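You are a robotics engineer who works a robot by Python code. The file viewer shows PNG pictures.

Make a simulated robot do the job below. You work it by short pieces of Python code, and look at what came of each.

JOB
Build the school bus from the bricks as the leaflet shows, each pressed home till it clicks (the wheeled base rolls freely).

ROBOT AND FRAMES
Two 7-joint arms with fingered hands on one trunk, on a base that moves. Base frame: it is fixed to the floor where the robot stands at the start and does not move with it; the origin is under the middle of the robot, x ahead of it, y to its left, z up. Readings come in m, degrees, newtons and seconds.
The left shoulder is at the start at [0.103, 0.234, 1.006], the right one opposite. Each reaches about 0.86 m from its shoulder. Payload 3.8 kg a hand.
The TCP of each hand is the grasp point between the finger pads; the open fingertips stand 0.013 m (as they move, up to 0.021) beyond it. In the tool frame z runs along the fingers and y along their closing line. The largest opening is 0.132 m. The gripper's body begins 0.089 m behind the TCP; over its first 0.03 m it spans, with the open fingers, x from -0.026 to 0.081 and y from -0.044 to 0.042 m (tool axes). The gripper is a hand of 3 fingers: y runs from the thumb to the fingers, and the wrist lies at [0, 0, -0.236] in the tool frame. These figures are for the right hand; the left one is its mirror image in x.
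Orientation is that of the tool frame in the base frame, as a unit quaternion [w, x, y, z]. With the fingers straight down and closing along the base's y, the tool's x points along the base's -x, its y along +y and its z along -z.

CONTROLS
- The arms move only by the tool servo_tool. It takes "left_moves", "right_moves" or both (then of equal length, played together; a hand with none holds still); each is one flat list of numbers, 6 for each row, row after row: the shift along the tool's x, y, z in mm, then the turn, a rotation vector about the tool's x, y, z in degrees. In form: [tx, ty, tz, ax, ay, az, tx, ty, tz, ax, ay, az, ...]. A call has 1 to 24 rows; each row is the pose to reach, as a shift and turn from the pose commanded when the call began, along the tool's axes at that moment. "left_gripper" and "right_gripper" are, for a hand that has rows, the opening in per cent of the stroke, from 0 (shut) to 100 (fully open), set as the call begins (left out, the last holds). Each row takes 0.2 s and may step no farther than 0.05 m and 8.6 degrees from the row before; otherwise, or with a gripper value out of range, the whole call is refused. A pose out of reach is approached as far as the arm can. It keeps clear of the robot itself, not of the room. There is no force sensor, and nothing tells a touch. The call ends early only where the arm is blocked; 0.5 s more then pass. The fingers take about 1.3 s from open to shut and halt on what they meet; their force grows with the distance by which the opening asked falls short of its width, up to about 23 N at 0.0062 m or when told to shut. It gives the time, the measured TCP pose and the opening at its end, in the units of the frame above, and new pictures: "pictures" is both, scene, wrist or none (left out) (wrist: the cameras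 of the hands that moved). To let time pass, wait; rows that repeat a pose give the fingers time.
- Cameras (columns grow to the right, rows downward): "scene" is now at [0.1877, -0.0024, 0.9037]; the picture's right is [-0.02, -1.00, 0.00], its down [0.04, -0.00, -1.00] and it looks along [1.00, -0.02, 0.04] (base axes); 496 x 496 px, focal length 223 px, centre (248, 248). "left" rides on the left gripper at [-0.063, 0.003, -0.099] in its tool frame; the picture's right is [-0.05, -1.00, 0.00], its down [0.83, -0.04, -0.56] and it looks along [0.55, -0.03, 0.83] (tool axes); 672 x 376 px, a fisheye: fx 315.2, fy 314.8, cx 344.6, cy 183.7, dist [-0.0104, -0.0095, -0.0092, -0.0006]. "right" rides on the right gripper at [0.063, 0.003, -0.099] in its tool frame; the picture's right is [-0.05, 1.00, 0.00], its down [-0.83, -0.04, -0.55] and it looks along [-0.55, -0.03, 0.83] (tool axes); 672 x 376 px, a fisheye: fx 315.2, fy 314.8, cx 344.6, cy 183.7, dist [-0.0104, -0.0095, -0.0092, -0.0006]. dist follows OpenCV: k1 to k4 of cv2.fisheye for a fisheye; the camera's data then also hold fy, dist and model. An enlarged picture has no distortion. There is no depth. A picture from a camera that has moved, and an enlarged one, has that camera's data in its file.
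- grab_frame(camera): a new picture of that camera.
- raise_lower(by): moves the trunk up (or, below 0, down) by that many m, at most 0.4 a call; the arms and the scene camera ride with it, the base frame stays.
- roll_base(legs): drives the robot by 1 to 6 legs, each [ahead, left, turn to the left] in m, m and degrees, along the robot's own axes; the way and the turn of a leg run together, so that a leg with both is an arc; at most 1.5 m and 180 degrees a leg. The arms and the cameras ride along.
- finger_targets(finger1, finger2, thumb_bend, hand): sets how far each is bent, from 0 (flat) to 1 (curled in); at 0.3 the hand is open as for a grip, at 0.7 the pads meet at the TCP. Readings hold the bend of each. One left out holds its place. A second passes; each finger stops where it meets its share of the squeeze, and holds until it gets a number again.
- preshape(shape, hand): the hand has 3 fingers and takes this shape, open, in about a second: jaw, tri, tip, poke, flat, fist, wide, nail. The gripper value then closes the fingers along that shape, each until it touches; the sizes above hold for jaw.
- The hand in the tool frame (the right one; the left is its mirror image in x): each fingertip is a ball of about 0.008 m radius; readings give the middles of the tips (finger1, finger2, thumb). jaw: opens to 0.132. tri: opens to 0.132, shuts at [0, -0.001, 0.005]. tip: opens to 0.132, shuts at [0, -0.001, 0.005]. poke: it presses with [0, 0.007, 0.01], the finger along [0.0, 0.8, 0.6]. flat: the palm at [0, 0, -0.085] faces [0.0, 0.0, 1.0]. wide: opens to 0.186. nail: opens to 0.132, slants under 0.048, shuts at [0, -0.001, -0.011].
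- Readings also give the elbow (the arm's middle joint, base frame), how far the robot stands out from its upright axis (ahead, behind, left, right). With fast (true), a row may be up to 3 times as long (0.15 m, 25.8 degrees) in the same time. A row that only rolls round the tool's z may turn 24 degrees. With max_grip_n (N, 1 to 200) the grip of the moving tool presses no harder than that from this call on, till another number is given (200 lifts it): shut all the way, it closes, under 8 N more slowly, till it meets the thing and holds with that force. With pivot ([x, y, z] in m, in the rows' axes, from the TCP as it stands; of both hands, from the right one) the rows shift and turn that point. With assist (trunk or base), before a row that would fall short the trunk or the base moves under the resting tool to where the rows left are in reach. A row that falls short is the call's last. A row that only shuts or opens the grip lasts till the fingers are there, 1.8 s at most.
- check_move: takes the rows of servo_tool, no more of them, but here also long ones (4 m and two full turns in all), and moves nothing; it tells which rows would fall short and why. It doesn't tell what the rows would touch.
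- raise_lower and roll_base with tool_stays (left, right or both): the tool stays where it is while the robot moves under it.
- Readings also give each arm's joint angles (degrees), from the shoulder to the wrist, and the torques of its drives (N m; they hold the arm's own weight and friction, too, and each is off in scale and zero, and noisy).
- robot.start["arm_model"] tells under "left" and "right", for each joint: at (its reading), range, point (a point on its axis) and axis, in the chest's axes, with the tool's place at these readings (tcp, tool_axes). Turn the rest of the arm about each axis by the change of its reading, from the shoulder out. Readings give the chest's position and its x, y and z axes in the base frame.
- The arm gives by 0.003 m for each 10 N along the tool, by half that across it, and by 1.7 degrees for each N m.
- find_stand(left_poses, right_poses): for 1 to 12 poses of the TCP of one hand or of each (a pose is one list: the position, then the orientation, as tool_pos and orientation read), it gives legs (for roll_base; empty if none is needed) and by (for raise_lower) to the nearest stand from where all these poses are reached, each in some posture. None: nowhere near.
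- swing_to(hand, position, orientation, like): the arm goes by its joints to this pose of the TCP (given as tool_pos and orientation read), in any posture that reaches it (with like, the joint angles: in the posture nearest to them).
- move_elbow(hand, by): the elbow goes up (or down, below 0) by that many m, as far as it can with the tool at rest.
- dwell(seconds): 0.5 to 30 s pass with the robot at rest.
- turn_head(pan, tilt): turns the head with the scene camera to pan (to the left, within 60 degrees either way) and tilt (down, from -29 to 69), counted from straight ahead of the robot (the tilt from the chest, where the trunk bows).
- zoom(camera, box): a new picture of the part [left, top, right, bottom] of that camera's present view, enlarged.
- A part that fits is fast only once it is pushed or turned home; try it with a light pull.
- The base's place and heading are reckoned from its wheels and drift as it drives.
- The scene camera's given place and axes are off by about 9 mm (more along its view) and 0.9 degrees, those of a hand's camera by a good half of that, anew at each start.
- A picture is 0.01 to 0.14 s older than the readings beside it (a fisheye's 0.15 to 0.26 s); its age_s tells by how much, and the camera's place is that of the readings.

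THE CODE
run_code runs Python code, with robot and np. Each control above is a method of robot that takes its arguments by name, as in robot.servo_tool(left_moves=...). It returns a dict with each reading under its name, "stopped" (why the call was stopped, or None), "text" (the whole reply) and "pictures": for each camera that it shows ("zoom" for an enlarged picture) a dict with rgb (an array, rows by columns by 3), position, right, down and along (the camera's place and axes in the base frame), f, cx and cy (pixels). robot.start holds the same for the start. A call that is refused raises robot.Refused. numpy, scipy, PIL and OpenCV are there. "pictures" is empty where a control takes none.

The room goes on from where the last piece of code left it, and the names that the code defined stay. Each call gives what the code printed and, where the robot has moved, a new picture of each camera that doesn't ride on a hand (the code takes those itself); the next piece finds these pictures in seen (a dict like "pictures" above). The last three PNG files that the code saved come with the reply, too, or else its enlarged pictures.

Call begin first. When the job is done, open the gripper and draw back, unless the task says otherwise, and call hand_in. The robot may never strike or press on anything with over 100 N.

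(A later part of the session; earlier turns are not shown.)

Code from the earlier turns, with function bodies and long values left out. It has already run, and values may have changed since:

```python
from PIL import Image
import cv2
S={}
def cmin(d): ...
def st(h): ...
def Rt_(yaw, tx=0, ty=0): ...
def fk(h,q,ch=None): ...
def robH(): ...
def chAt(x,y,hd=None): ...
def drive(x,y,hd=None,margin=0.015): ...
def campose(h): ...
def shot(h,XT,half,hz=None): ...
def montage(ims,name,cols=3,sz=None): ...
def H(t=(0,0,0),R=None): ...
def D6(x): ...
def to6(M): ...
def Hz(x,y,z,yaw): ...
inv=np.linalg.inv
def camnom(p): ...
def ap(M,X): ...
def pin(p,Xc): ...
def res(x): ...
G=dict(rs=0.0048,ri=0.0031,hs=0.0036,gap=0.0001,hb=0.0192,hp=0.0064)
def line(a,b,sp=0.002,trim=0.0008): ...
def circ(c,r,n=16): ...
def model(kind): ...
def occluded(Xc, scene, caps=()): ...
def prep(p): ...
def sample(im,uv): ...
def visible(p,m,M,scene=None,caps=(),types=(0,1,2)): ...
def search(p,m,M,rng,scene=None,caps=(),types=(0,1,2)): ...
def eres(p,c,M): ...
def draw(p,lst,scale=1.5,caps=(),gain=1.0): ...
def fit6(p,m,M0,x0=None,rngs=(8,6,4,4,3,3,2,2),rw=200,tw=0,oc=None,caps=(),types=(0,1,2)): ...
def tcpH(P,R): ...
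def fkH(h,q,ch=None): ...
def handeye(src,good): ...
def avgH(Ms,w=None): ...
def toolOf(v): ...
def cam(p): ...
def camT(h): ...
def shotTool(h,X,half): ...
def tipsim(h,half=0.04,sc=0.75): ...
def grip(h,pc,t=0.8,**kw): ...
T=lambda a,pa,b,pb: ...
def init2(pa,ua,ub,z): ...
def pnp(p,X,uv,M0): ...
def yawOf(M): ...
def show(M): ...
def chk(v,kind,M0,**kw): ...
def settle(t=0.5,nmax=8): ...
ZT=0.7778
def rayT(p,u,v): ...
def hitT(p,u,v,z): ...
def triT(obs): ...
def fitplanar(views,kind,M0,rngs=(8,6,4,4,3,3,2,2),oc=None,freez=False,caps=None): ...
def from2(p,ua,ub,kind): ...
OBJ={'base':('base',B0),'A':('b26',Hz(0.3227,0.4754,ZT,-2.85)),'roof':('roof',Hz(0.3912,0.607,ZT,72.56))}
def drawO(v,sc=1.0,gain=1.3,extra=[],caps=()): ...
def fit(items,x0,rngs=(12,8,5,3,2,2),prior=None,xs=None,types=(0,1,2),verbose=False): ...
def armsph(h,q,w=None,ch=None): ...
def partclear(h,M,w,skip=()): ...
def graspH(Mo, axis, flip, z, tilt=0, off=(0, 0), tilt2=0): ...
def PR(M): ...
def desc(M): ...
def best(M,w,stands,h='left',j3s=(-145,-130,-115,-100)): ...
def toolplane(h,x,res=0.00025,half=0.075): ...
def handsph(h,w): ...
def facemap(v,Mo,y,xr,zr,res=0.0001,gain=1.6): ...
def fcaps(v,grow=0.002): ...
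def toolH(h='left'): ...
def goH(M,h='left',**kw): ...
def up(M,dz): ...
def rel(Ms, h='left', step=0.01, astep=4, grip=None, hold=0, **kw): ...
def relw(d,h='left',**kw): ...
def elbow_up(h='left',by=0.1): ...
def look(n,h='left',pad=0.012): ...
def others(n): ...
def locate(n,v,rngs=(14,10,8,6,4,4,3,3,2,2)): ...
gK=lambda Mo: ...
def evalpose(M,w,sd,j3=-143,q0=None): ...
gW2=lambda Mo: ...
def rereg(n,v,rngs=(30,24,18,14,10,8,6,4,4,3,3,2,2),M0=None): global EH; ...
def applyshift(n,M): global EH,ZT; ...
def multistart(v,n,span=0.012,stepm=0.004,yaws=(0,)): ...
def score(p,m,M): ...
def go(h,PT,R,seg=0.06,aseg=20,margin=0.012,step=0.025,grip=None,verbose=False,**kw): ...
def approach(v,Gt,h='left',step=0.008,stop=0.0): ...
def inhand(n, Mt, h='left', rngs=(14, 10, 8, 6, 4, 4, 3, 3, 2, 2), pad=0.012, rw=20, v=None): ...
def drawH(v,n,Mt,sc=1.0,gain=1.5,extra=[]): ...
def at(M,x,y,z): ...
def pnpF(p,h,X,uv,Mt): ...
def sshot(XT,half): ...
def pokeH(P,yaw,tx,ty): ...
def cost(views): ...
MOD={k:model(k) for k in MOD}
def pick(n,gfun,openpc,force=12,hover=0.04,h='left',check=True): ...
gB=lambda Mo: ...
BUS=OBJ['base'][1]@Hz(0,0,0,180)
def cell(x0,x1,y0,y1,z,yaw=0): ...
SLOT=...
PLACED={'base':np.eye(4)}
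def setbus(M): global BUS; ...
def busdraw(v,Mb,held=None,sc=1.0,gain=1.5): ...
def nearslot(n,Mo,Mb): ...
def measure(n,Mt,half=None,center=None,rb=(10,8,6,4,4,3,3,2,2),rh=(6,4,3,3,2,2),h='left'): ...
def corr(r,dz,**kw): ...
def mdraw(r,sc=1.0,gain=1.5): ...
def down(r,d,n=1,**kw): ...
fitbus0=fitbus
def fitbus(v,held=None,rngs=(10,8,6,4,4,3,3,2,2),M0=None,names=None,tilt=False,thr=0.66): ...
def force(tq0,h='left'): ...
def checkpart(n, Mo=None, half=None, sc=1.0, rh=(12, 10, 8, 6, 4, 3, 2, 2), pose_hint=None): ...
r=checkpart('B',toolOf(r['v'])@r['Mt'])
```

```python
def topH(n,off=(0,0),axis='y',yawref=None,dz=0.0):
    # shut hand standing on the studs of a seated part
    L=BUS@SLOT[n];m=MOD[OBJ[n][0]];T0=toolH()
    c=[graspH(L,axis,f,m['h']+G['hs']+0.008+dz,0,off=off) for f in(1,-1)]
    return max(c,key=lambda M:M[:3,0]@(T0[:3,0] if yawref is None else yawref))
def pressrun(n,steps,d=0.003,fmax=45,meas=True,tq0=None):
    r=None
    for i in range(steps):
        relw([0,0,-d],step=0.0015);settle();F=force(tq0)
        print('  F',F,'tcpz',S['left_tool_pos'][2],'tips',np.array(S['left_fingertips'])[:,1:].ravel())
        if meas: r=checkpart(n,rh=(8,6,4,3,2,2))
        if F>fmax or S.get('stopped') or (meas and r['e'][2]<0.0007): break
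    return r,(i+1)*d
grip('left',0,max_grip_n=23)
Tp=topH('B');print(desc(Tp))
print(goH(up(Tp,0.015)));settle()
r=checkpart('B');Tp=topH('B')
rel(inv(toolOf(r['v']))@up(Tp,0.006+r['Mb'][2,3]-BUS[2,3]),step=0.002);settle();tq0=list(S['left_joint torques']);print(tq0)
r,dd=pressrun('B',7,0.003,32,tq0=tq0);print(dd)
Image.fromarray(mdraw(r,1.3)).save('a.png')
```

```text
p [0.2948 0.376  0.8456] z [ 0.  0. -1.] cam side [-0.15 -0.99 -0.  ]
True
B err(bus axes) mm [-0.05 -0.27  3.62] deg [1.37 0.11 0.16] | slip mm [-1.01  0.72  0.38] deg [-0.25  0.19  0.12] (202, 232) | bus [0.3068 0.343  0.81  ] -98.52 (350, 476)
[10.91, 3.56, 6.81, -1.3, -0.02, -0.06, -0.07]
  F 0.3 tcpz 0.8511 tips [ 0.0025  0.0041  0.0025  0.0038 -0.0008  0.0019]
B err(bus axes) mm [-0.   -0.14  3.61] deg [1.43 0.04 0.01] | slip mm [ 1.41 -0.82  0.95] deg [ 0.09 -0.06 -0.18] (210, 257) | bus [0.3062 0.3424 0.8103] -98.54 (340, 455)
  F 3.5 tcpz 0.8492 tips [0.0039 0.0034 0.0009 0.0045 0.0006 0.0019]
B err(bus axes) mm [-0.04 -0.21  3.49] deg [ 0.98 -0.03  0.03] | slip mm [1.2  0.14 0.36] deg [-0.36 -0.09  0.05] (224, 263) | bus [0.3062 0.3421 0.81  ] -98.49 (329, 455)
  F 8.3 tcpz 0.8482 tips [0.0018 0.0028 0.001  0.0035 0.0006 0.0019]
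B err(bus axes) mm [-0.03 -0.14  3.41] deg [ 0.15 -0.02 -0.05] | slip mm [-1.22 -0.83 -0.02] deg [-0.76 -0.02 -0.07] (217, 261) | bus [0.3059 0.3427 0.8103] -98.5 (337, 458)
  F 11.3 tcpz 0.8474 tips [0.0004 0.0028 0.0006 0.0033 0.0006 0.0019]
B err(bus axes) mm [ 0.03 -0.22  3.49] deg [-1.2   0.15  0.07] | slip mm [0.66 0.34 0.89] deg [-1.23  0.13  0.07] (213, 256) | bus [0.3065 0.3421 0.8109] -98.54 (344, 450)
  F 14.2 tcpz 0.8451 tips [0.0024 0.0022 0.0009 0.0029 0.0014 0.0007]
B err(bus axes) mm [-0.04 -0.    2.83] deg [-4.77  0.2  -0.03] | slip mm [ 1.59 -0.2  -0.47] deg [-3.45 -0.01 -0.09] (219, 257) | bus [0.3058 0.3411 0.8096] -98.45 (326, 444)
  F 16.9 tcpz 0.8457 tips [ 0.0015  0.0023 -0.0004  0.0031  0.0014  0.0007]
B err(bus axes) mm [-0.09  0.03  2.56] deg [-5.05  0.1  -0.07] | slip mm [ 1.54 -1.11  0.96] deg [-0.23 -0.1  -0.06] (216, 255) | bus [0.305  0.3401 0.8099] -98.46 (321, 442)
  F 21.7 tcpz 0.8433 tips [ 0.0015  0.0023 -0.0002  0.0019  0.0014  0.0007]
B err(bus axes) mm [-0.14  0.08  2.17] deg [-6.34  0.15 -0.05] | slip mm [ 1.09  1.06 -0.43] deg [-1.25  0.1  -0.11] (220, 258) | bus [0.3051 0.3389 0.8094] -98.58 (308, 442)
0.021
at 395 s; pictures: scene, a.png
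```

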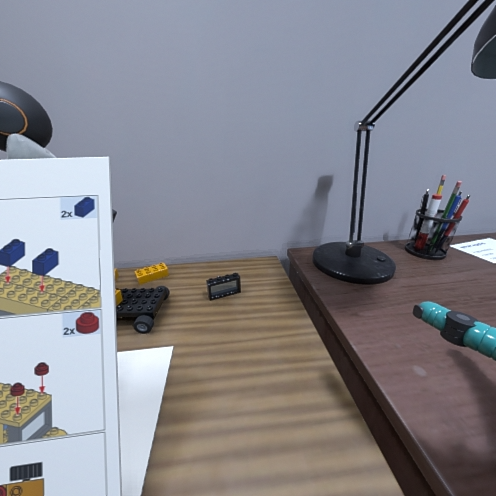

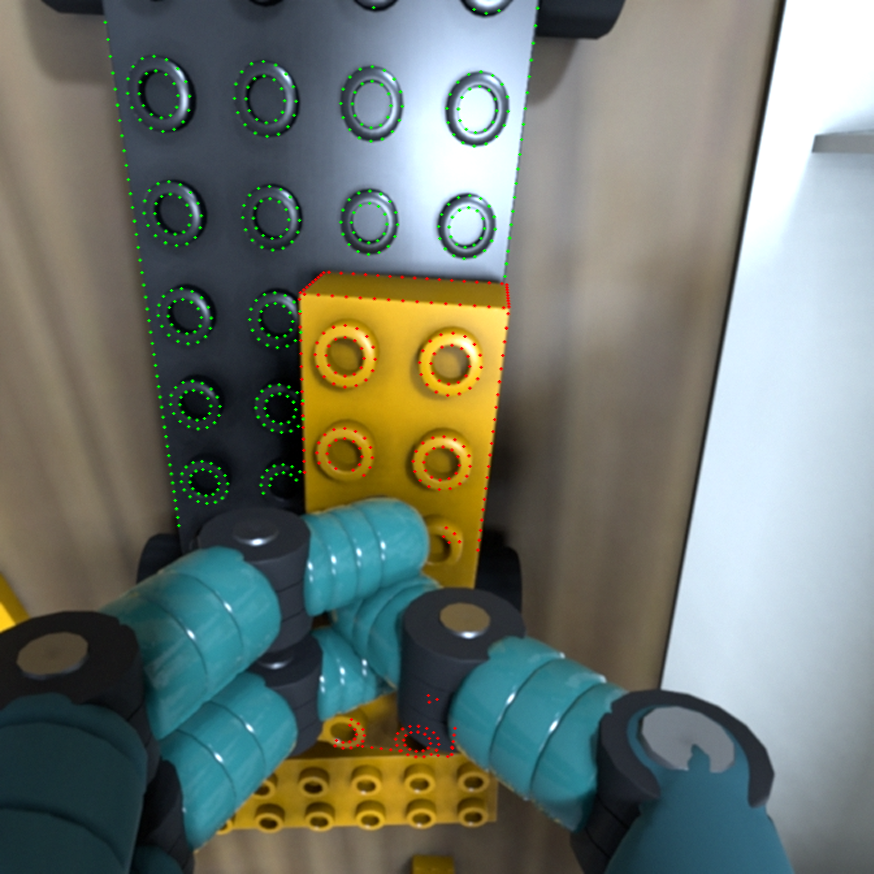

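```python
relw([0,0,0.025],step=0.003);settle();r=checkpart('B')
def presspose(n,offbus,axis='y',yawref=None):
    Tp=topH(n,axis=axis,yawref=yawref);return H(BUS[:3,:3]@np.r_[offbus,0])@Tp
Tp=presspose('B',(0,-0.008))
rel([inv(toolOf(r['v']))@up(Tp,0.009),inv(toolOf(r['v']))@up(Tp,0.005)],step=0.002);settle();tq0=list(S['left_joint torques']);print(tq0)
r,dd=pressrun('B',9,0.003,30,tq0=tq0);print(dd)
Image.fromarray(mdraw(r,1.3)).save('a.png')
```

```text
B err(bus axes) mm [-0.07  0.18  4.32] deg [-5.46  2.28  0.19] | slip mm [-2.99  0.88  2.27] deg [0.87 2.11 0.74] (136, 252) | bus [0.3065 0.3423 0.8106] -98.17 (341, 475)
[9.92, 3.52, 5.83, -0.96, 0.0, -0.02, -0.05]
  F 5.2 tcpz 0.8498 tips [0.0019 0.0036 0.0008 0.0032 0.0014 0.0007]
B err(bus axes) mm [-0.2  -0.17  2.06] deg [-7.15  0.08  0.02] | slip mm [ 0.98 -1.66 -1.82] deg [-1.64 -2.16 -0.16] (227, 251) | bus [0.3057 0.3425 0.81  ] -98.01 (334, 456)
  F 7.1 tcpz 0.8509 tips [0.0019 0.0036 0.0008 0.0032 0.0014 0.0007]
B err(bus axes) mm [-0.15 -0.19  2.08] deg [-7.1   0.09  0.03] | slip mm [-0.32 -1.21  1.69] deg [ 0.08  0.07 -0.02] (223, 252) | bus [0.3058 0.3419 0.8106] -98.11 (324, 456)
  F 13.2 tcpz 0.8491 tips [0.0016 0.0017 0.0008 0.0032 0.0014 0.0007]
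B err(bus axes) mm [-0.14 -0.25  2.07] deg [-6.27  0.13  0.05] | slip mm [ 1.19 -0.11  0.72] deg [0.89 0.04 0.03] (222, 257) | bus [0.3056 0.3414 0.8097] -98.11 (333, 459)
  F 12.2 tcpz 0.8478 tips [0.0016 0.0017 0.0008 0.0032 0.0014 0.0007]
B err(bus axes) mm [-0.49 -1.75 -0.02] deg [-8.14  0.42  0.26] | slip mm [-0.1  -2.   -0.86] deg [-1.78  0.31  0.06] (114, 254) | bus [0.3054 0.3404 0.8106] -98.17 (336, 469)
0.012
at 410 s; pictures: scene, a.png
```

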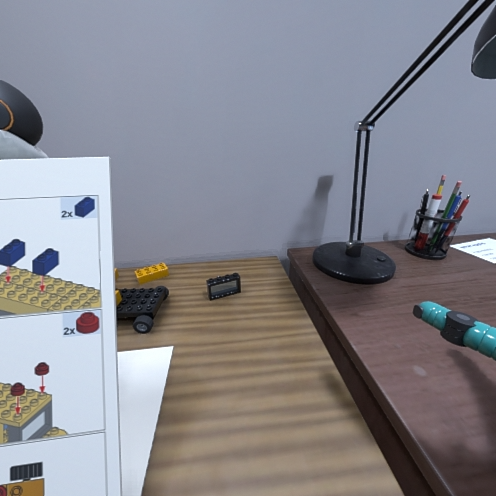

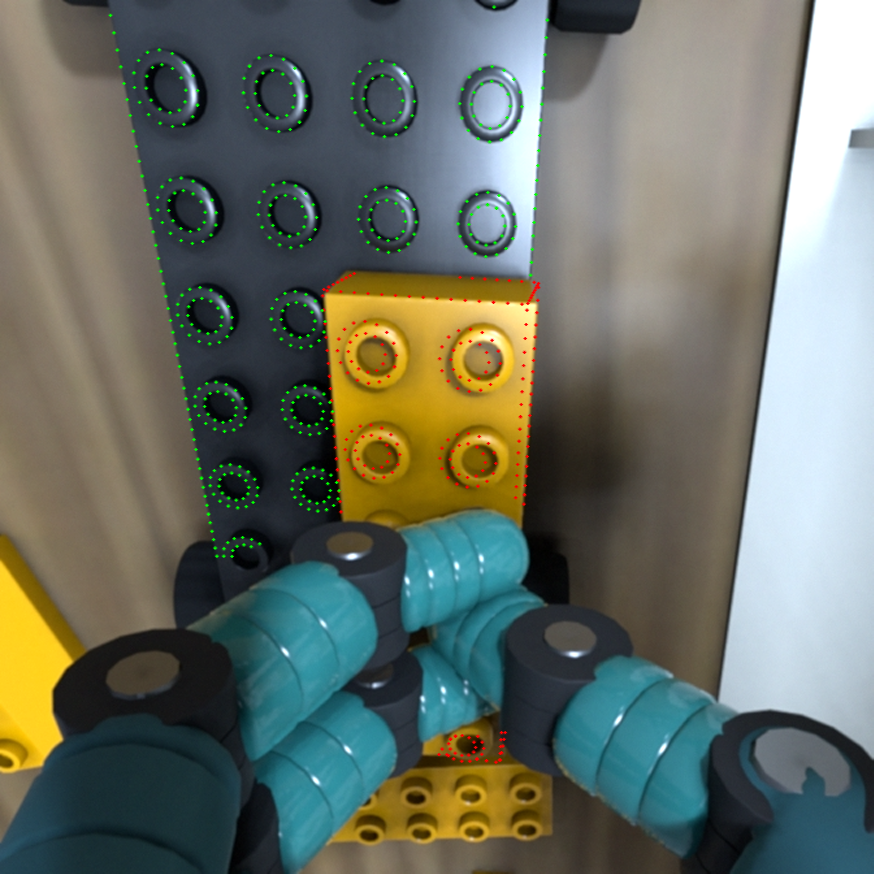

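```python
def fitpart(v,n,Mb,guesses=(),oc=None,thr=0.86):
    m=MOD[OBJ[n][0]];Ci=inv(cam(v));caps=fcaps(v);L=nearslot(n,OBJ[n][1],Mb)
    cands=[g for g in guesses]+[L,L@H([0,0,.002]),L@H([0,0,.004])]+[L@D6([0,0,.002,*np.radians(a),0]) for a in((6,0),(-6,0),(0,2),(0,-2))]
    bst=None
    for c in cands:
        Mh,x,q=fit6(v,m,Ci@c,rngs=(8,6,4,4,3,3,2,2),rw=20,caps=caps,oc=oc)
        if q and (bst is None or q[0]/q[1]>bst[1][0]/bst[1][1]): bst=(Mh,q)
        if bst and bst[1][0]/bst[1][1]>thr: break
    return bst
def checkpart(n,half=None,center=None,quiet=False,h='left'):
    m=MOD[OBJ[n][0]];Mo=OBJ[n][1];was=PLACED.pop(n,None)
    try:
        v=shot(h,Mo[:3,3]+[0,0,0.006] if center is None else center,max(m['a']+0.02,0.045) if half is None else half,0.016);Ci=inv(cam(v))
        Mb,qb=fitbus(v,(m,Ci@Mo))
        Mh,qh=fitpart(v,n,Mb,[Mb@inv(BUS)@Mo],oc=[(MOD[OBJ[k][0]],Ci@Mb@L) for k,L in PLACED.items()])
        Mb,qb=fitbus(v,(m,Mh),rngs=(4,3,2,2),M0=Mb)
        Mo=cam(v)@Mh;L=nearslot(n,Mo,Mb);e=to6(inv(Mb@H(SLOT[n][:3,3]))@Mo@H(R=(inv(L)@Mb)[:3,:3]))
        print('%s seat(bus axes) mm %s deg %s'%(n,(e[:3]*1000).round(2),np.degrees(e[3:]).round(2)),qh,'| bus',Mb[:3,3].round(4),round(yawOf(Mb),2),qb)
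    finally:
        if was is not None: PLACED[n]=was
    Mk=Mb.copy();Mk[2,3]=BUS[2,3];setbus(Mk)
    if was is None: OBJ[n]=(OBJ[n][0],BUS@inv(Mb)@Mo)
    return dict(v=v,Mt=camT(h)@Mh,Mb=Mb,L=L,e=e,Mh=Mh,n=n)
r=checkpart('B');print(force(tq0));Image.fromarray(mdraw(r,1.3)).save('a.png')
```

```text
B seat(bus axes) mm [-0.16  0.02  1.11] deg [ 0.48  0.03 -0.04] (213, 231) | bus [0.3054 0.3403 0.8107] -98.15 (340, 468)
12.2
at 410 s; pictures: a.png
```

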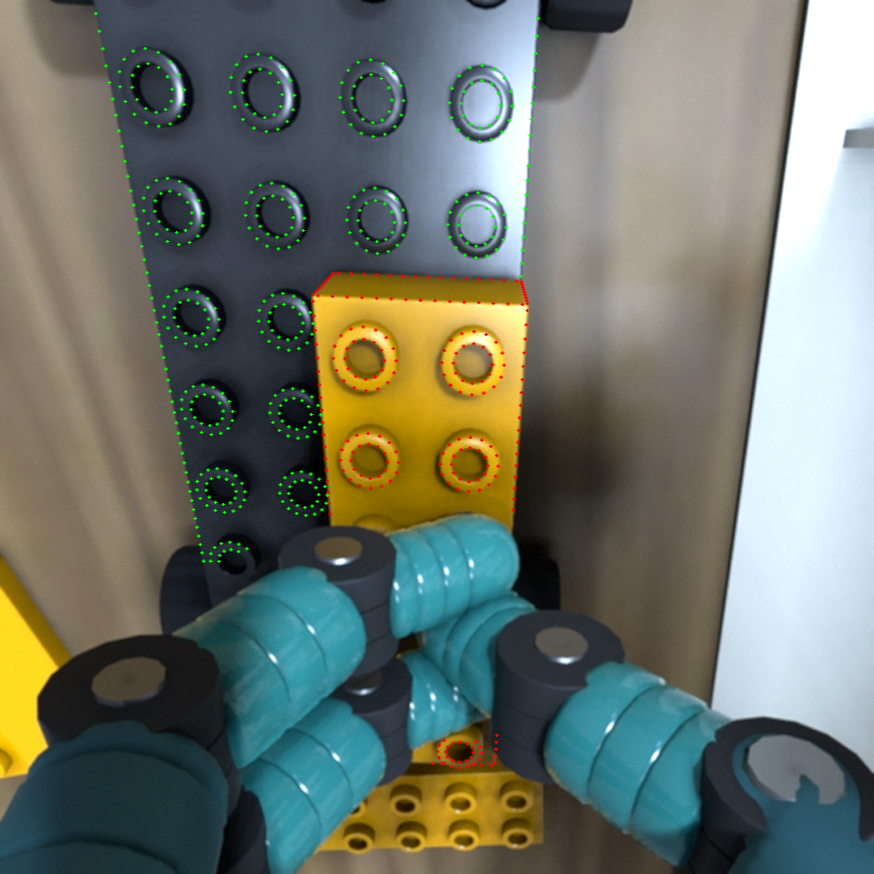

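```python
def pressrun(n,steps,d=0.003,fmax=45,meas=True,tq0=None,home=-1):
    r=None
    for i in range(steps):
        relw([0,0,-d],step=0.0015);settle();F=force(tq0)
        print('  F',F,'tcpz',S['left_tool_pos'][2],'tips',np.array(S['left_fingertips'])[:,1:].ravel())
        if meas: r=checkpart(n)
        if F>fmax or S.get('stopped') or (meas and r['e'][2]<home): break
    return r,(i+1)*d
r,dd2=pressrun('B',5,0.003,28,tq0=tq0);print(dd2)
Image.fromarray(mdraw(r,1.3)).save('a.png')
```

```text
F 15.2 tcpz 0.8465 tips [0.0016 0.0017 0.0008 0.0032 0.0014 0.0007]
B seat(bus axes) mm [-0.16  0.09  0.77] deg [ 1.88  0.39 -0.02] (207, 231) | bus [0.3059 0.3393 0.8101] -98.23 (334, 469)
  F 19.7 tcpz 0.8441 tips [ 0.0011  0.0014 -0.0004  0.0017  0.001  -0.0001]
B seat(bus axes) mm [-0.28  0.27  0.59] deg [ 1.93  0.42 -0.13] (205, 230) | bus [0.3056 0.3393 0.8101] -98.15 (339, 463)
  F 26.8 tcpz 0.8427 tips [-0.0008 -0.0008 -0.0029  0.0005  0.0023  0.0005]
B seat(bus axes) mm [-0.23  0.11  0.66] deg [ 1.71  0.41 -0.08] (207, 234) | bus [0.3055 0.3394 0.8101] -98.11 (323, 453)
  F 32.9 tcpz 0.8428 tips [-0.0028 -0.001  -0.0035 -0.001   0.0028  0.0006]
B seat(bus axes) mm [-0.19  0.05  0.76] deg [ 1.76  0.45 -0.02] (205, 231) | bus [0.3048 0.3387 0.8098] -98.15 (326, 446)
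0.012
at 419 s; pictures: scene, a.png
```

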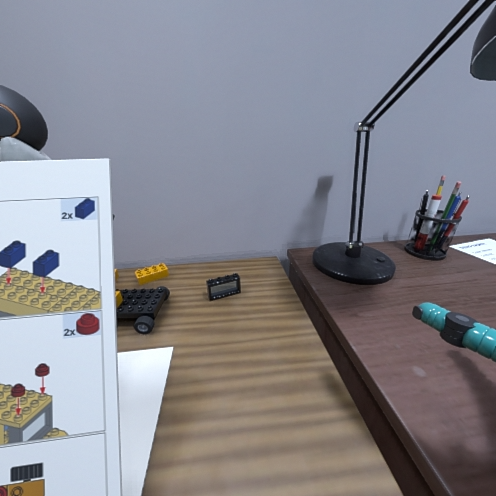

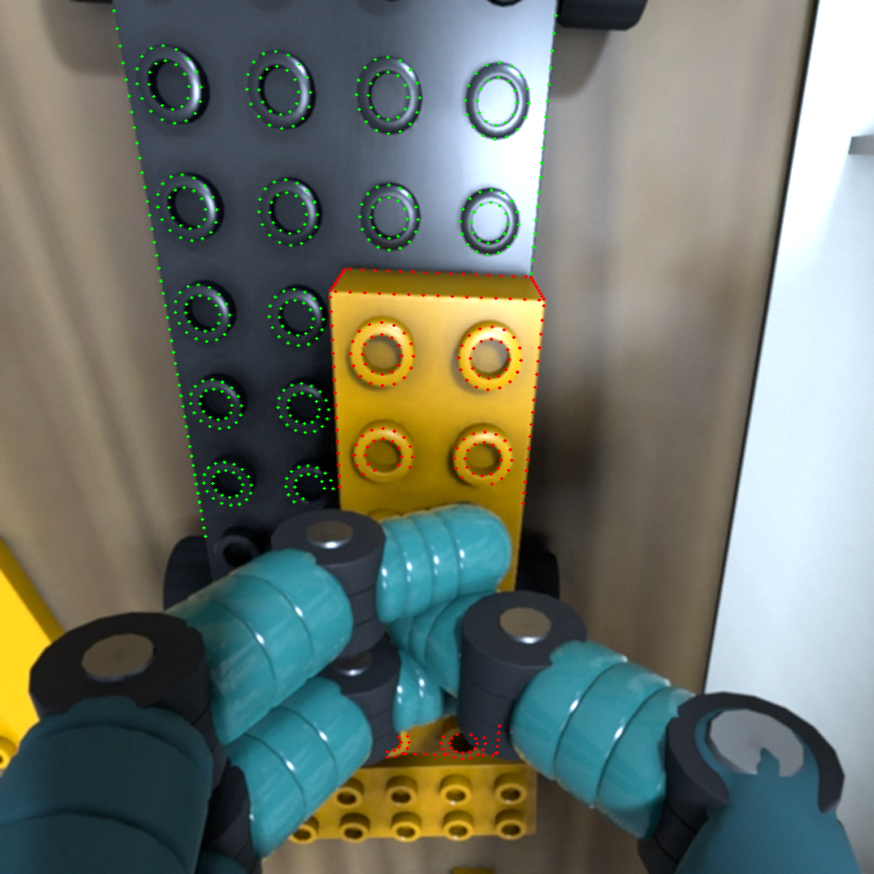

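```python
def press(n,offbus,axis='y',yawref=None,fmax=28,d=0.003,steps=12,meas=True,back=True,r0=None,extra=0.0):
    r=r0 or checkpart(n)
    Tp=up(presspose(n,offbus,axis,yawref),r['Mb'][2,3]-BUS[2,3]+extra);T0=toolOf(r['v']);dz=max(0.008,T0[2,3]-Tp[2,3])
    rel([inv(T0)@up(Tp,dz),inv(T0)@up(Tp,0.008)],step=0.005);rel(H([0,0,0.003]),step=0.0015);settle();tq0=list(S['left_joint torques'])
    r,dd=pressrun(n,steps,d,fmax,meas=meas,tq0=tq0)
    if back:
        relw([0,0,dd+0.006],step=0.003);settle();r=checkpart(n)
    return r
relw([0,0,0.03],step=0.003);settle()
r=press('B',(-0.006,0.0),fmax=30)
Image.fromarray(mdraw(r,1.3)).save('a.png')
```

```text
B seat(bus axes) mm [-0.26  0.14  0.92] deg [1.74 0.68 0.03] (189, 201) | bus [0.3055 0.342  0.81  ] -97.74 (342, 481)
  F 0.4 tcpz 0.8499 tips [ 0.0002  0.0019 -0.0018  0.0019  0.0017  0.0017]
B seat(bus axes) mm [-0.07 -0.24  1.02] deg [1.28 0.45 0.18] (197, 229) | bus [0.3051 0.343  0.8096] -97.81 (351, 473)
  F 2.3 tcpz 0.8466 tips [-0.0002  0.0022 -0.0027  0.0019  0.0016  0.0009]
B seat(bus axes) mm [-0.07 -0.3   1.09] deg [1.18 0.46 0.22] (198, 227) | bus [0.3049 0.3423 0.8101] -97.77 (344, 469)
  F 7.3 tcpz 0.8453 tips [ 0.0008  0.0032 -0.0016  0.0015  0.0015  0.0007]
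B seat(bus axes) mm [-0.04 -0.3   1.03] deg [1.22 0.44 0.24] (196, 234) | bus [0.3051 0.3418 0.8097] -97.78 (357, 470)
  F 11.7 tcpz 0.8455 tips [-0.0014  0.0022 -0.0028  0.0013  0.0019 -0.0004]
B seat(bus axes) mm [-0.03 -0.28  0.92] deg [1.3  0.38 0.21] (201, 242) | bus [0.3054 0.3414 0.8097] -97.71 (343, 466)
  F 13.7 tcpz 0.8459 tips [ 0.0005  0.0017 -0.0032  0.0007  0.0027  0.0011]
B seat(bus axes) mm [-0.07 -0.25  0.95] deg [1.25 0.44 0.13] (203, 239) | bus [0.305  0.3418 0.8099] -97.69 (346, 467)
  F 18.6 tcpz 0.8456 tips [ 0.0005  0.0017 -0.0032  0.0007  0.0027  0.0011]
B seat(bus axes) mm [-0.06 -0.16  0.9 ] deg [1.43 0.38 0.14] (201, 241) | bus [0.3053 0.3411 0.8098] -97.73 (340, 466)
  F 24.1 tcpz 0.844 tips [ 0.0005  0.0017 -0.0023  0.0002  0.003   0.0001]
B seat(bus axes) mm [-0.22 -0.15  0.13] deg [-0.09  0.29  0.16] (202, 237) | bus [0.3045 0.3407 0.8099] -97.68 (325, 465)
  F 29.3 tcpz 0.8436 tips [ 0.0005  0.0017 -0.0023  0.0002  0.003   0.0001]
B seat(bus axes) mm [-0.04 -0.3   0.67] deg [-0.23  0.21  0.17] (202, 238) | bus [0.3048 0.3401 0.8101] -97.73 (343, 465)
  F 32.7 tcpz 0.8431 tips [ 0.0005  0.0017 -0.0023  0.0002  0.003   0.0001]
B seat(bus axes) mm [-0.04 -0.29  0.54] deg [-0.14  0.32  0.18] (200, 239) | bus [0.3049 0.3378 0.809 ] -97.69 (347, 464)
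B seat(bus axes) mm [-0.12 -0.18  0.58] deg [-0.06  0.5   0.11] (228, 249) | bus [0.3051 0.3421 0.8094] -97.8 (373, 495)
at 452 s; pictures: scene, a.png
```

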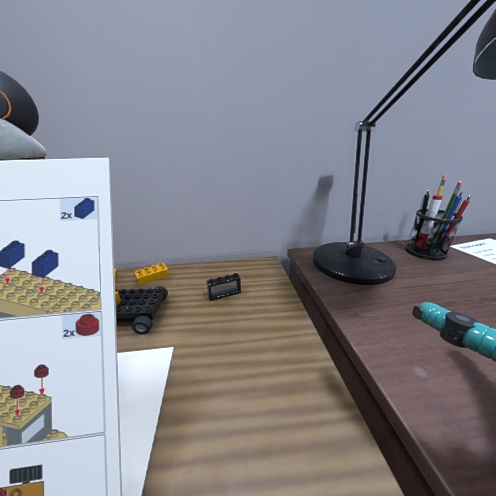

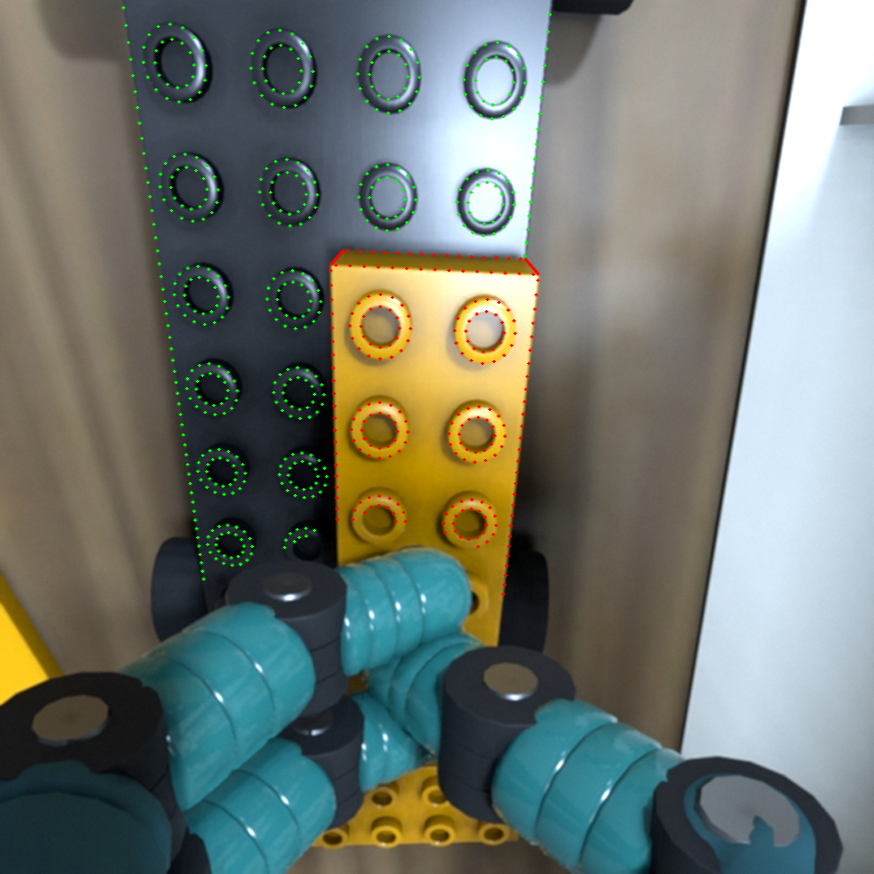

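```python
relw([0,0,0.03],step=0.01);grip('left',70)
IV=[]
for PT,R in [([0.305,0.30,0.865],Rt_(-98,0,20)),([0.345,0.375,0.865],Rt_(-8,-10,0)),([0.305,0.47,0.86],Rt_(82,0,-15))]:
    print(go('left',PT,R,aseg=25));settle();st('left')
    r=checkpart('B');IV.append(r)
montage([r['v']['rgb'] for r in IV]+[mdraw(r) for r in IV],'m.png',3,520)
```

```text
True
left T [0.3058 0.2988 0.8659] z [-0.001  0.34  -0.94 ] yaw -97.7 elb [0.195 0.442 1.254] w 0.0911 q [106.0, 51.2, -116.6, 89.3, -78.7, 72.8, -114.9] ('leaf', 0.075)
B seat(bus axes) mm [-0.27 -0.1  -0.  ] deg [-0.19  0.07  0.04] (507, 538) | bus [0.3058 0.3425 0.8103] -97.81 (626, 782)
True
left T [0.3463 0.3742 0.863 ] z [-0.171  0.001 -0.985] yaw -7.7 elb [0.179 0.529 1.248] w 0.0911 q [100.8, 66.0, -117.5, 78.2, -58.3, 64.6, -59.0] ('back', 0.027)
B seat(bus axes) mm [ 0.01 -0.04  0.11] deg [-0.1   0.1  -0.05] (400, 504) | bus [0.305  0.3416 0.8097] -97.79 (474, 530)
True
left T [0.305  0.4689 0.86  ] z [-0.007 -0.262 -0.965] yaw 82.3 elb [0.096 0.643 1.267] w 0.0911 q [100.8, 91.4, -124.7, 97.0, -56.0, 44.1, 15.2] ('left', 0.059)
B seat(bus axes) mm [-0.93  0.03  0.73] deg [ 0.05  0.01 -0.02] (408, 488) | bus [0.3056 0.3421 0.8104] -97.79 (562, 791)
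at 474 s; pictures: scene, m.png
```

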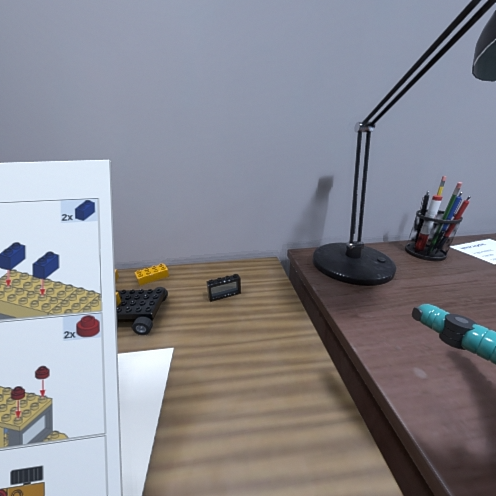

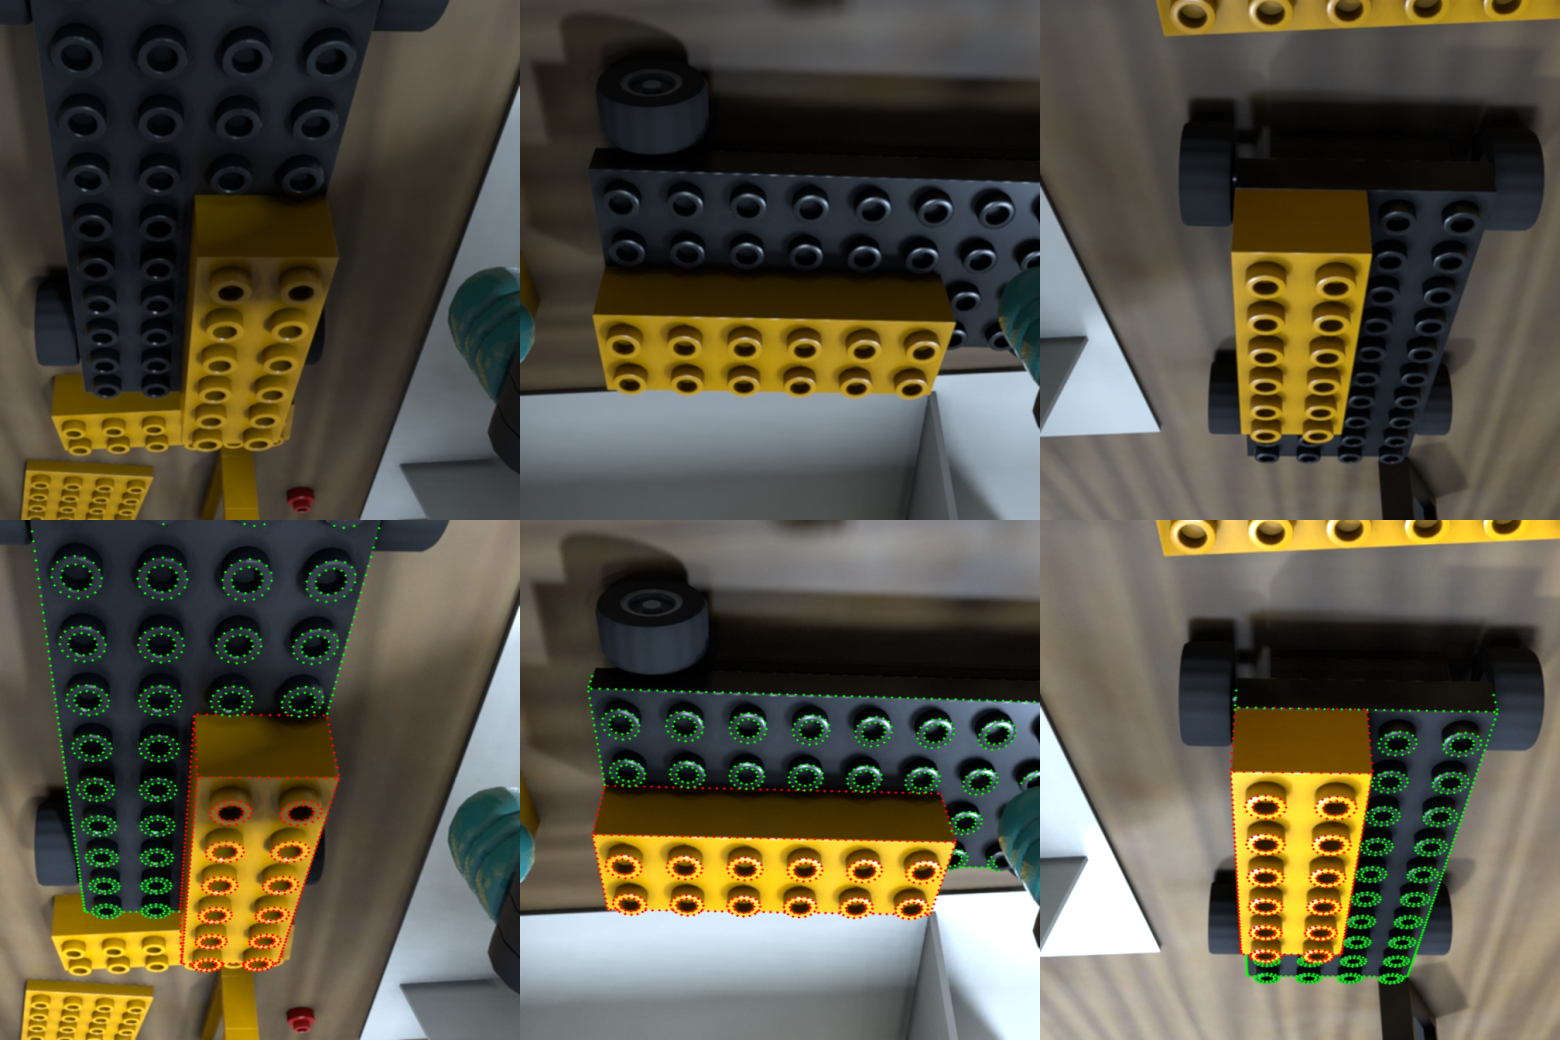

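```python
PLACED['B']=inv(IV[0]['Mb'])@IV[0]['L'];setbus(BUS)
print(go('left',[0.36,0.43,0.91],Rt_(85,8,0)));settle();st('left')
v=shot('left',[0.42,0.37,0.79],0.09,0.012);Image.fromarray(cv2.resize(v['rgb'],None,fx=1.5,fy=1.5)).save('a.png')
```

```text
True
left T [0.357  0.4291 0.9086] z [ 0.138 -0.005 -0.99 ] yaw 84.9 elb [0.127 0.602 1.294] w 0.0911 q [112.9, 82.8, -125.3, 98.9, -78.4, 52.4, 45.8] ('back', 0.061)
at 477 s; pictures: scene, a.png
```

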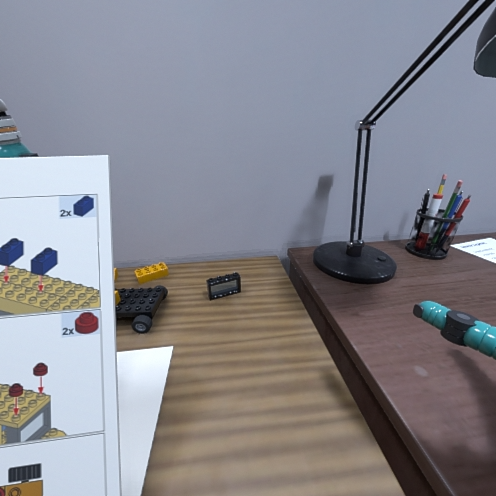

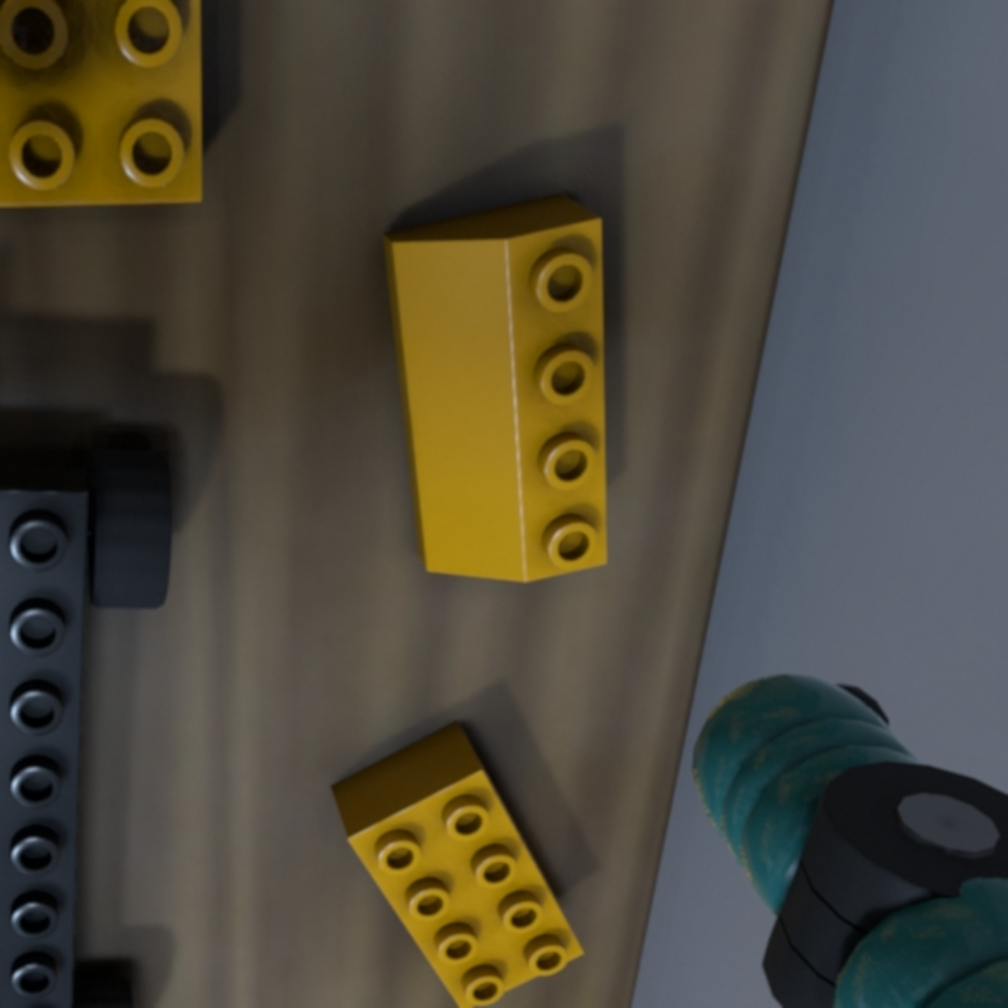

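```python
x,y,yaw,L=init2(v,(563/1.5,282/1.5),(571/1.5,541/1.5),ZT+0.0232);OBJ['slope']=('slope',Hz(x,y,ZT,yaw)@H([0,-0.008,0]))
x,y,yaw,L=init2(v,(432/1.5,835/1.5),(515/1.5,970/1.5),ZT+0.0232);OBJ['C']=('b24',Hz(x,y,ZT,yaw))
for n in('slope','C'):
    M=locate(n,v,rngs=(6,4,4,3,2,2));OBJ[n]=(OBJ[n][0],H([0,0,ZT-M[2,3]])@M)
im1=drawO(v,1.0)
gA=lambda Mo:graspH(Mo,'x',-1,0.0135,0)
Gt=gA(OBJ['A'][1]);print(desc(Gt),cmin(partclear('left',Gt,0.11,['A'])))
grip('left',84)
print(goH(up(Gt,0.06)));settle();st('left')
Mt,v2=pick('A',gA,84)
montage([im1,drawH(v2,'A',Mt)],'m.png',2)
```

```text
slope xyz [0.4241 0.4144 0.777 ] yaw -82.22 tilt(zaxis) [0. 0.] shift mm [ 0.9 -1.  -0.8] [(203, 300)]
C xyz [0.4219 0.3054 0.7785] yaw -63.91 tilt(zaxis) [0. 0.] shift mm [ 0.2 -1.1  0.7] [(328, 376)]
p [0.3228 0.4743 0.7963] z [ 0.  0. -1.] cam side [ 0.05  1.   -0.  ] ('slope', 0.024)
True
left T [0.3243 0.4768 0.8573] z [ 0.001  0.002 -1.   ] yaw 87.1 elb [0.124 0.617 1.268] w 0.1109 q [105.0, 84.5, -125.9, 96.1, -72.8, 51.8, 38.6] ('back', 0.086)
A xyz [0.3234 0.4751 0.7776] yaw -2.88 tilt(zaxis) [0. 0.] shift mm [ 0.7  0.8 -0.2] [(486, 525)]
parts ('slope', 0.024)
left T [0.3233 0.4736 0.7964] z [-0.001  0.006 -1.   ] yaw 87.0 elb [0.148 0.595 1.244] w 0.1109 q [96.4, 78.5, -125.4, 92.1, -73.6, 44.0, 39.6] ('leaf', 0.053)
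A xyz [0.3233 0.4756 0.7787] yaw -2.82 tilt(zaxis) [0. 0.] shift mm [-0.2  0.5  0.9] [(460, 517)]
err in tool mm [-1.55 -0.03 -1.15] [ 0.03  0.24 -0.08]
A xyz [0.3233 0.4756 0.7782] yaw -2.81 tilt(zaxis) [0. 0.] shift mm [-0.1  0.5  0.4] [(458, 515)]
err in tool mm [-0.46  1.04 -0.15]
at 488 s; pictures: scene, m.png
```

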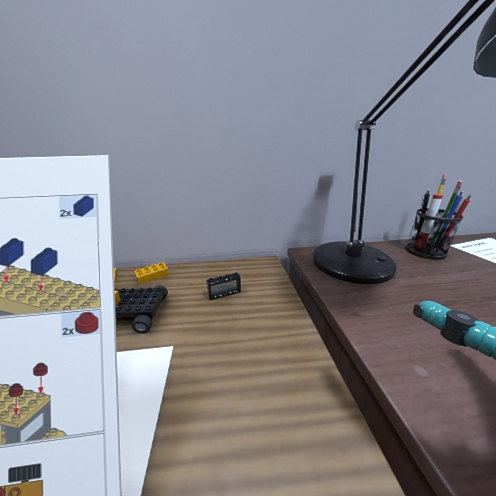

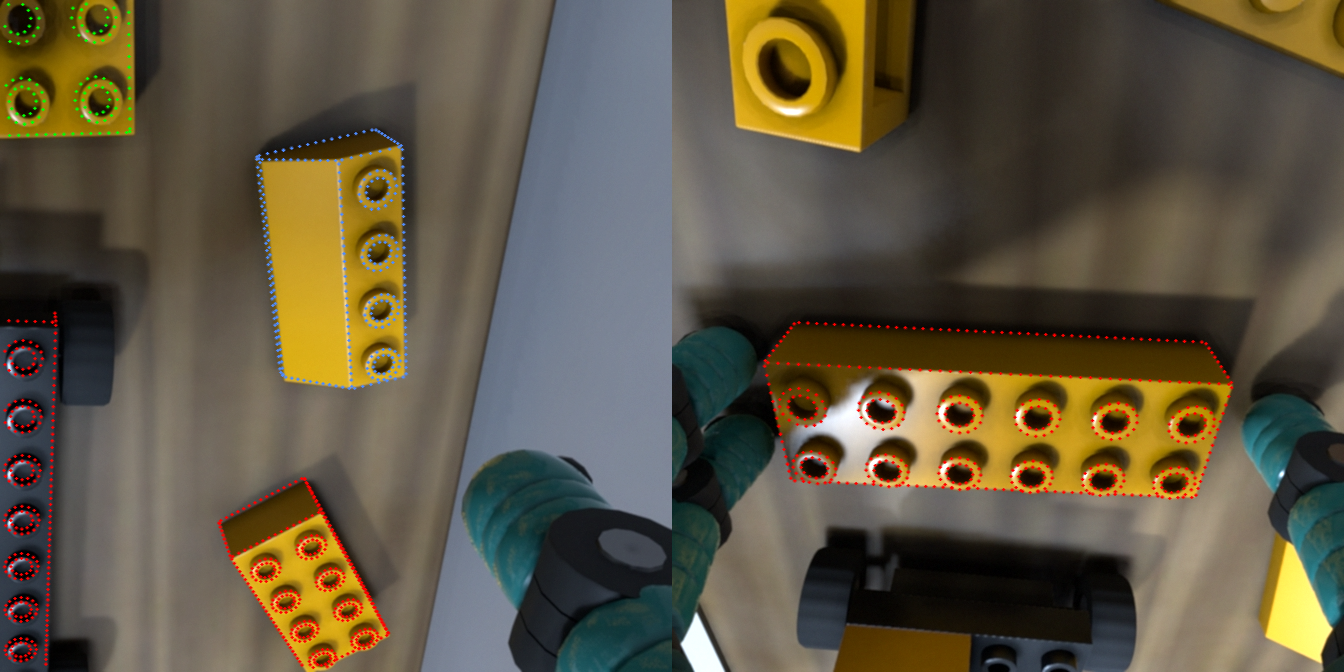

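```python
def closelift(n,Mt,force_=12,lift=0.02):
    grip('left',0,max_grip_n=force_);print('width',S['left_width'])
    Mt,va=inhand(n,Mt)
    relw([0,0,lift],step=0.005);settle()
    Mt,vb=inhand(n,Mt);print('width',S['left_width'],'tips in part',ap(inv(Mt),np.array(S['left_fingertips'])).round(4).tolist());return Mt,vb
def slotTool(n,Mt,camdir):
    L=BUS@SLOT[n];c=[L@inv(Mt)]
    if OBJ[n][0]!='slope': c.append(L@Hz(0,0,0,180)@inv(Mt))
    return max(c,key=lambda M:-M[:3,0]@np.array(camdir,float))
def align(n,Mt,dz,tol=0.0004,it=4,r=None,**kw):
    r=r or measure(n,Mt,**kw)
    for i in range(it):
        if np.abs(r['e'][:2]).max()<tol and abs(r['e'][2]-dz)<0.0012 and np.degrees(np.abs(r['e'][3:])).max()<0.5: break
        corr(r,dz,step=0.003);r=measure(n,r['Mt'],**kw)
    return r
rel(H([-0.0012,0.001,0]));settle();Mt,_=inhand('A',H([0.0012,-0.001,0])@Mt)
Mt,vb=closelift('A',Mt,10)
T0=toolH();print(goH(at(T0,0.32,0.47,0.87)))
Tt=slotTool('A',Mt,[1,0,0]);print(desc(Tt))
print(goH(at(Tt,*Tt[:2,3],0.87)));print(goH(up(Tt,0.028)));settle();st('left')
r=measure('A',Mt,rb=(14,10,8,6,4,4,3,3,2,2));Image.fromarray(mdraw(r,1.4)).save('a.png')
```

```text
inhand A d mm [ 0.76 -1.16 -0.09] deg [-0.24  0.09 -0.05] (458, 514) | world xyz [0.3232 0.4749 0.7781] yaw -2.81 tilt(zaxis) [0.05 0.22]
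width 0.0885
inhand A d mm [ 1.18 -0.06  0.43] deg [-0.49  0.18 -0.32] (437, 485) | world xyz [0.3244 0.4749 0.7785] yaw -3.12 tilt(zaxis) [0.26 0.69]
inhand A d mm [-0.03  0.12  0.07] deg [ 0.19  0.06 -0.04] (427, 484) | world xyz [0.3246 0.4748 0.7984] yaw -3.18 tilt(zaxis) [0.3  0.52]
width 0.0885 tips in part [[-0.0538, 0.0127, 0.0127], [-0.0533, -0.0106, 0.0128], [0.0538, 0.0023, 0.0142]]
True
p [0.3277 0.3734 0.8273] z [ 0. -0. -1.] cam side [ 0.99 -0.12  0.  ]
True
True
left T [0.3272 0.3724 0.8548] z [ 0.005 -0.003 -1.   ] yaw -6.7 elb [0.161 0.563 1.256] w 0.0885 q [100.5, 73.4, -114.9, 95.6, -76.7, 55.2, -41.1] ('back', 0.067)
A err(bus axes) mm [ 0.02  0.33 26.25] deg [ 0.39 -0.06  0.13] | slip mm [ 0.13  0.13 -0.03] deg [ 0.3  -0.09 -0.02] (432, 484) | bus [0.3057 0.3417 0.8099] -97.64 (488, 635)
at 504 s; pictures: scene, a.png
```

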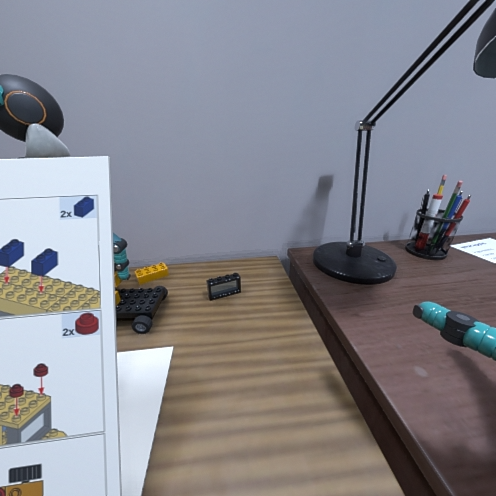

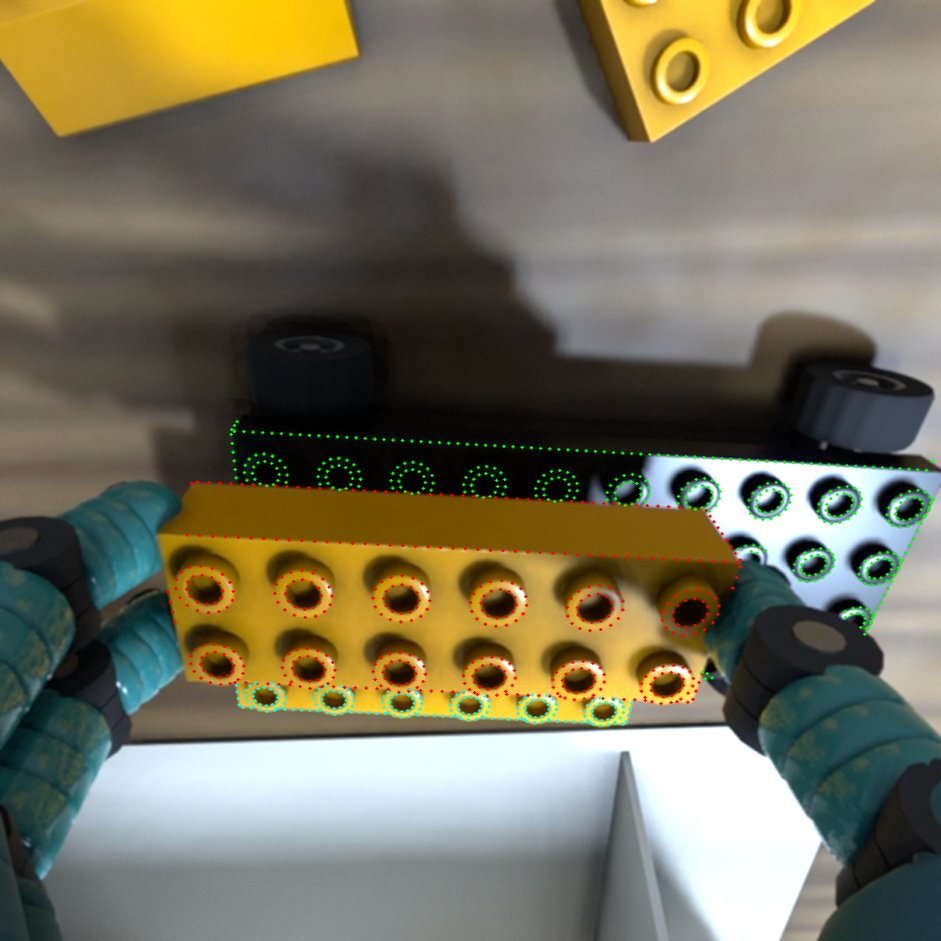

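```python
def corr(r,dz,off=(0,0),**kw):
    rel(inv(toolOf(r['v']))@H(r['Mb'][:3,:3]@[off[0],off[1],dz])@r['L']@inv(r['Mt']),**kw);settle()
def align(n,Mt,dz,off=(0,0),tol=0.0004,it=4,r=None,**kw):
    r=r or measure(n,Mt,**kw)
    for i in range(it):
        if np.abs(r['e'][:2]-off).max()<tol and abs(r['e'][2]-dz)<0.0012 and np.degrees(np.abs(r['e'][3:])).max()<0.5: break
        corr(r,dz,off,step=0.003);r=measure(n,r['Mt'],**kw)
    return r
r=align('A',r['Mt'],0.026,(0,0.0025),tol=0.0008,r=r)
r=align('A',r['Mt'],0.009,(0,0.002),tol=0.0012,r=r,it=2)
r=align('A',r['Mt'],0.006,(0,0.0001),r=r)
Image.fromarray(mdraw(r,1.4)).save('a.png')
```

```text
A err(bus axes) mm [ 0.15  3.05 26.31] deg [-0.45  0.09 -0.01] | slip mm [-0.04 -0.08  0.07] deg [-0.23  0.12 -0.09] (433, 484) | bus [0.3057 0.3415 0.8105] -97.64 (421, 576)
A err(bus axes) mm [-1.5   3.52  9.79] deg [0.17 0.   0.11] | slip mm [0.01 0.14 0.11] deg [ 0.1  -0.07  0.1 ] (435, 483) | bus [0.3059 0.3415 0.8105] -97.63 (508, 622)
A err(bus axes) mm [0.29 2.75 8.6 ] deg [ 1.09 -0.14  0.18] | slip mm [-0.16  0.23 -0.13] deg [ 0.98 -0.15  0.09] (426, 482) | bus [0.3056 0.3415 0.8102] -97.64 (512, 627)
A err(bus axes) mm [0.52 0.06 5.8 ] deg [ 0.16 -0.1  -0.27] | slip mm [-0.01  0.12  0.01] deg [0.23 0.04 0.01] (432, 482) | bus [0.3054 0.3419 0.81  ] -97.65 (488, 621)
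A err(bus axes) mm [0.52 0.04 5.79] deg [ 0.13 -0.13 -0.25] | slip mm [ 0.01 -0.05 -0.01] deg [-0.03 -0.03  0.01] (433, 482) | bus [0.3054 0.342  0.8099] -97.65 (496, 621)
A err(bus axes) mm [0.52 0.04 5.69] deg [-0.27 -0.15 -0.23] | slip mm [0.02 0.03 0.01] deg [ 0.07 -0.    0.  ] (430, 482) | bus [0.305  0.3426 0.8107] -97.15 (490, 621)
A err(bus axes) mm [-0.08  0.26  6.61] deg [ 0.11  0.36 -0.29] | slip mm [-0.02 -0.1  -0.04] deg [-0.14  0.01 -0.03] (439, 482) | bus [0.3046 0.3437 0.8092] -97.04 (488, 622)
at 516 s; pictures: scene, a.png
```

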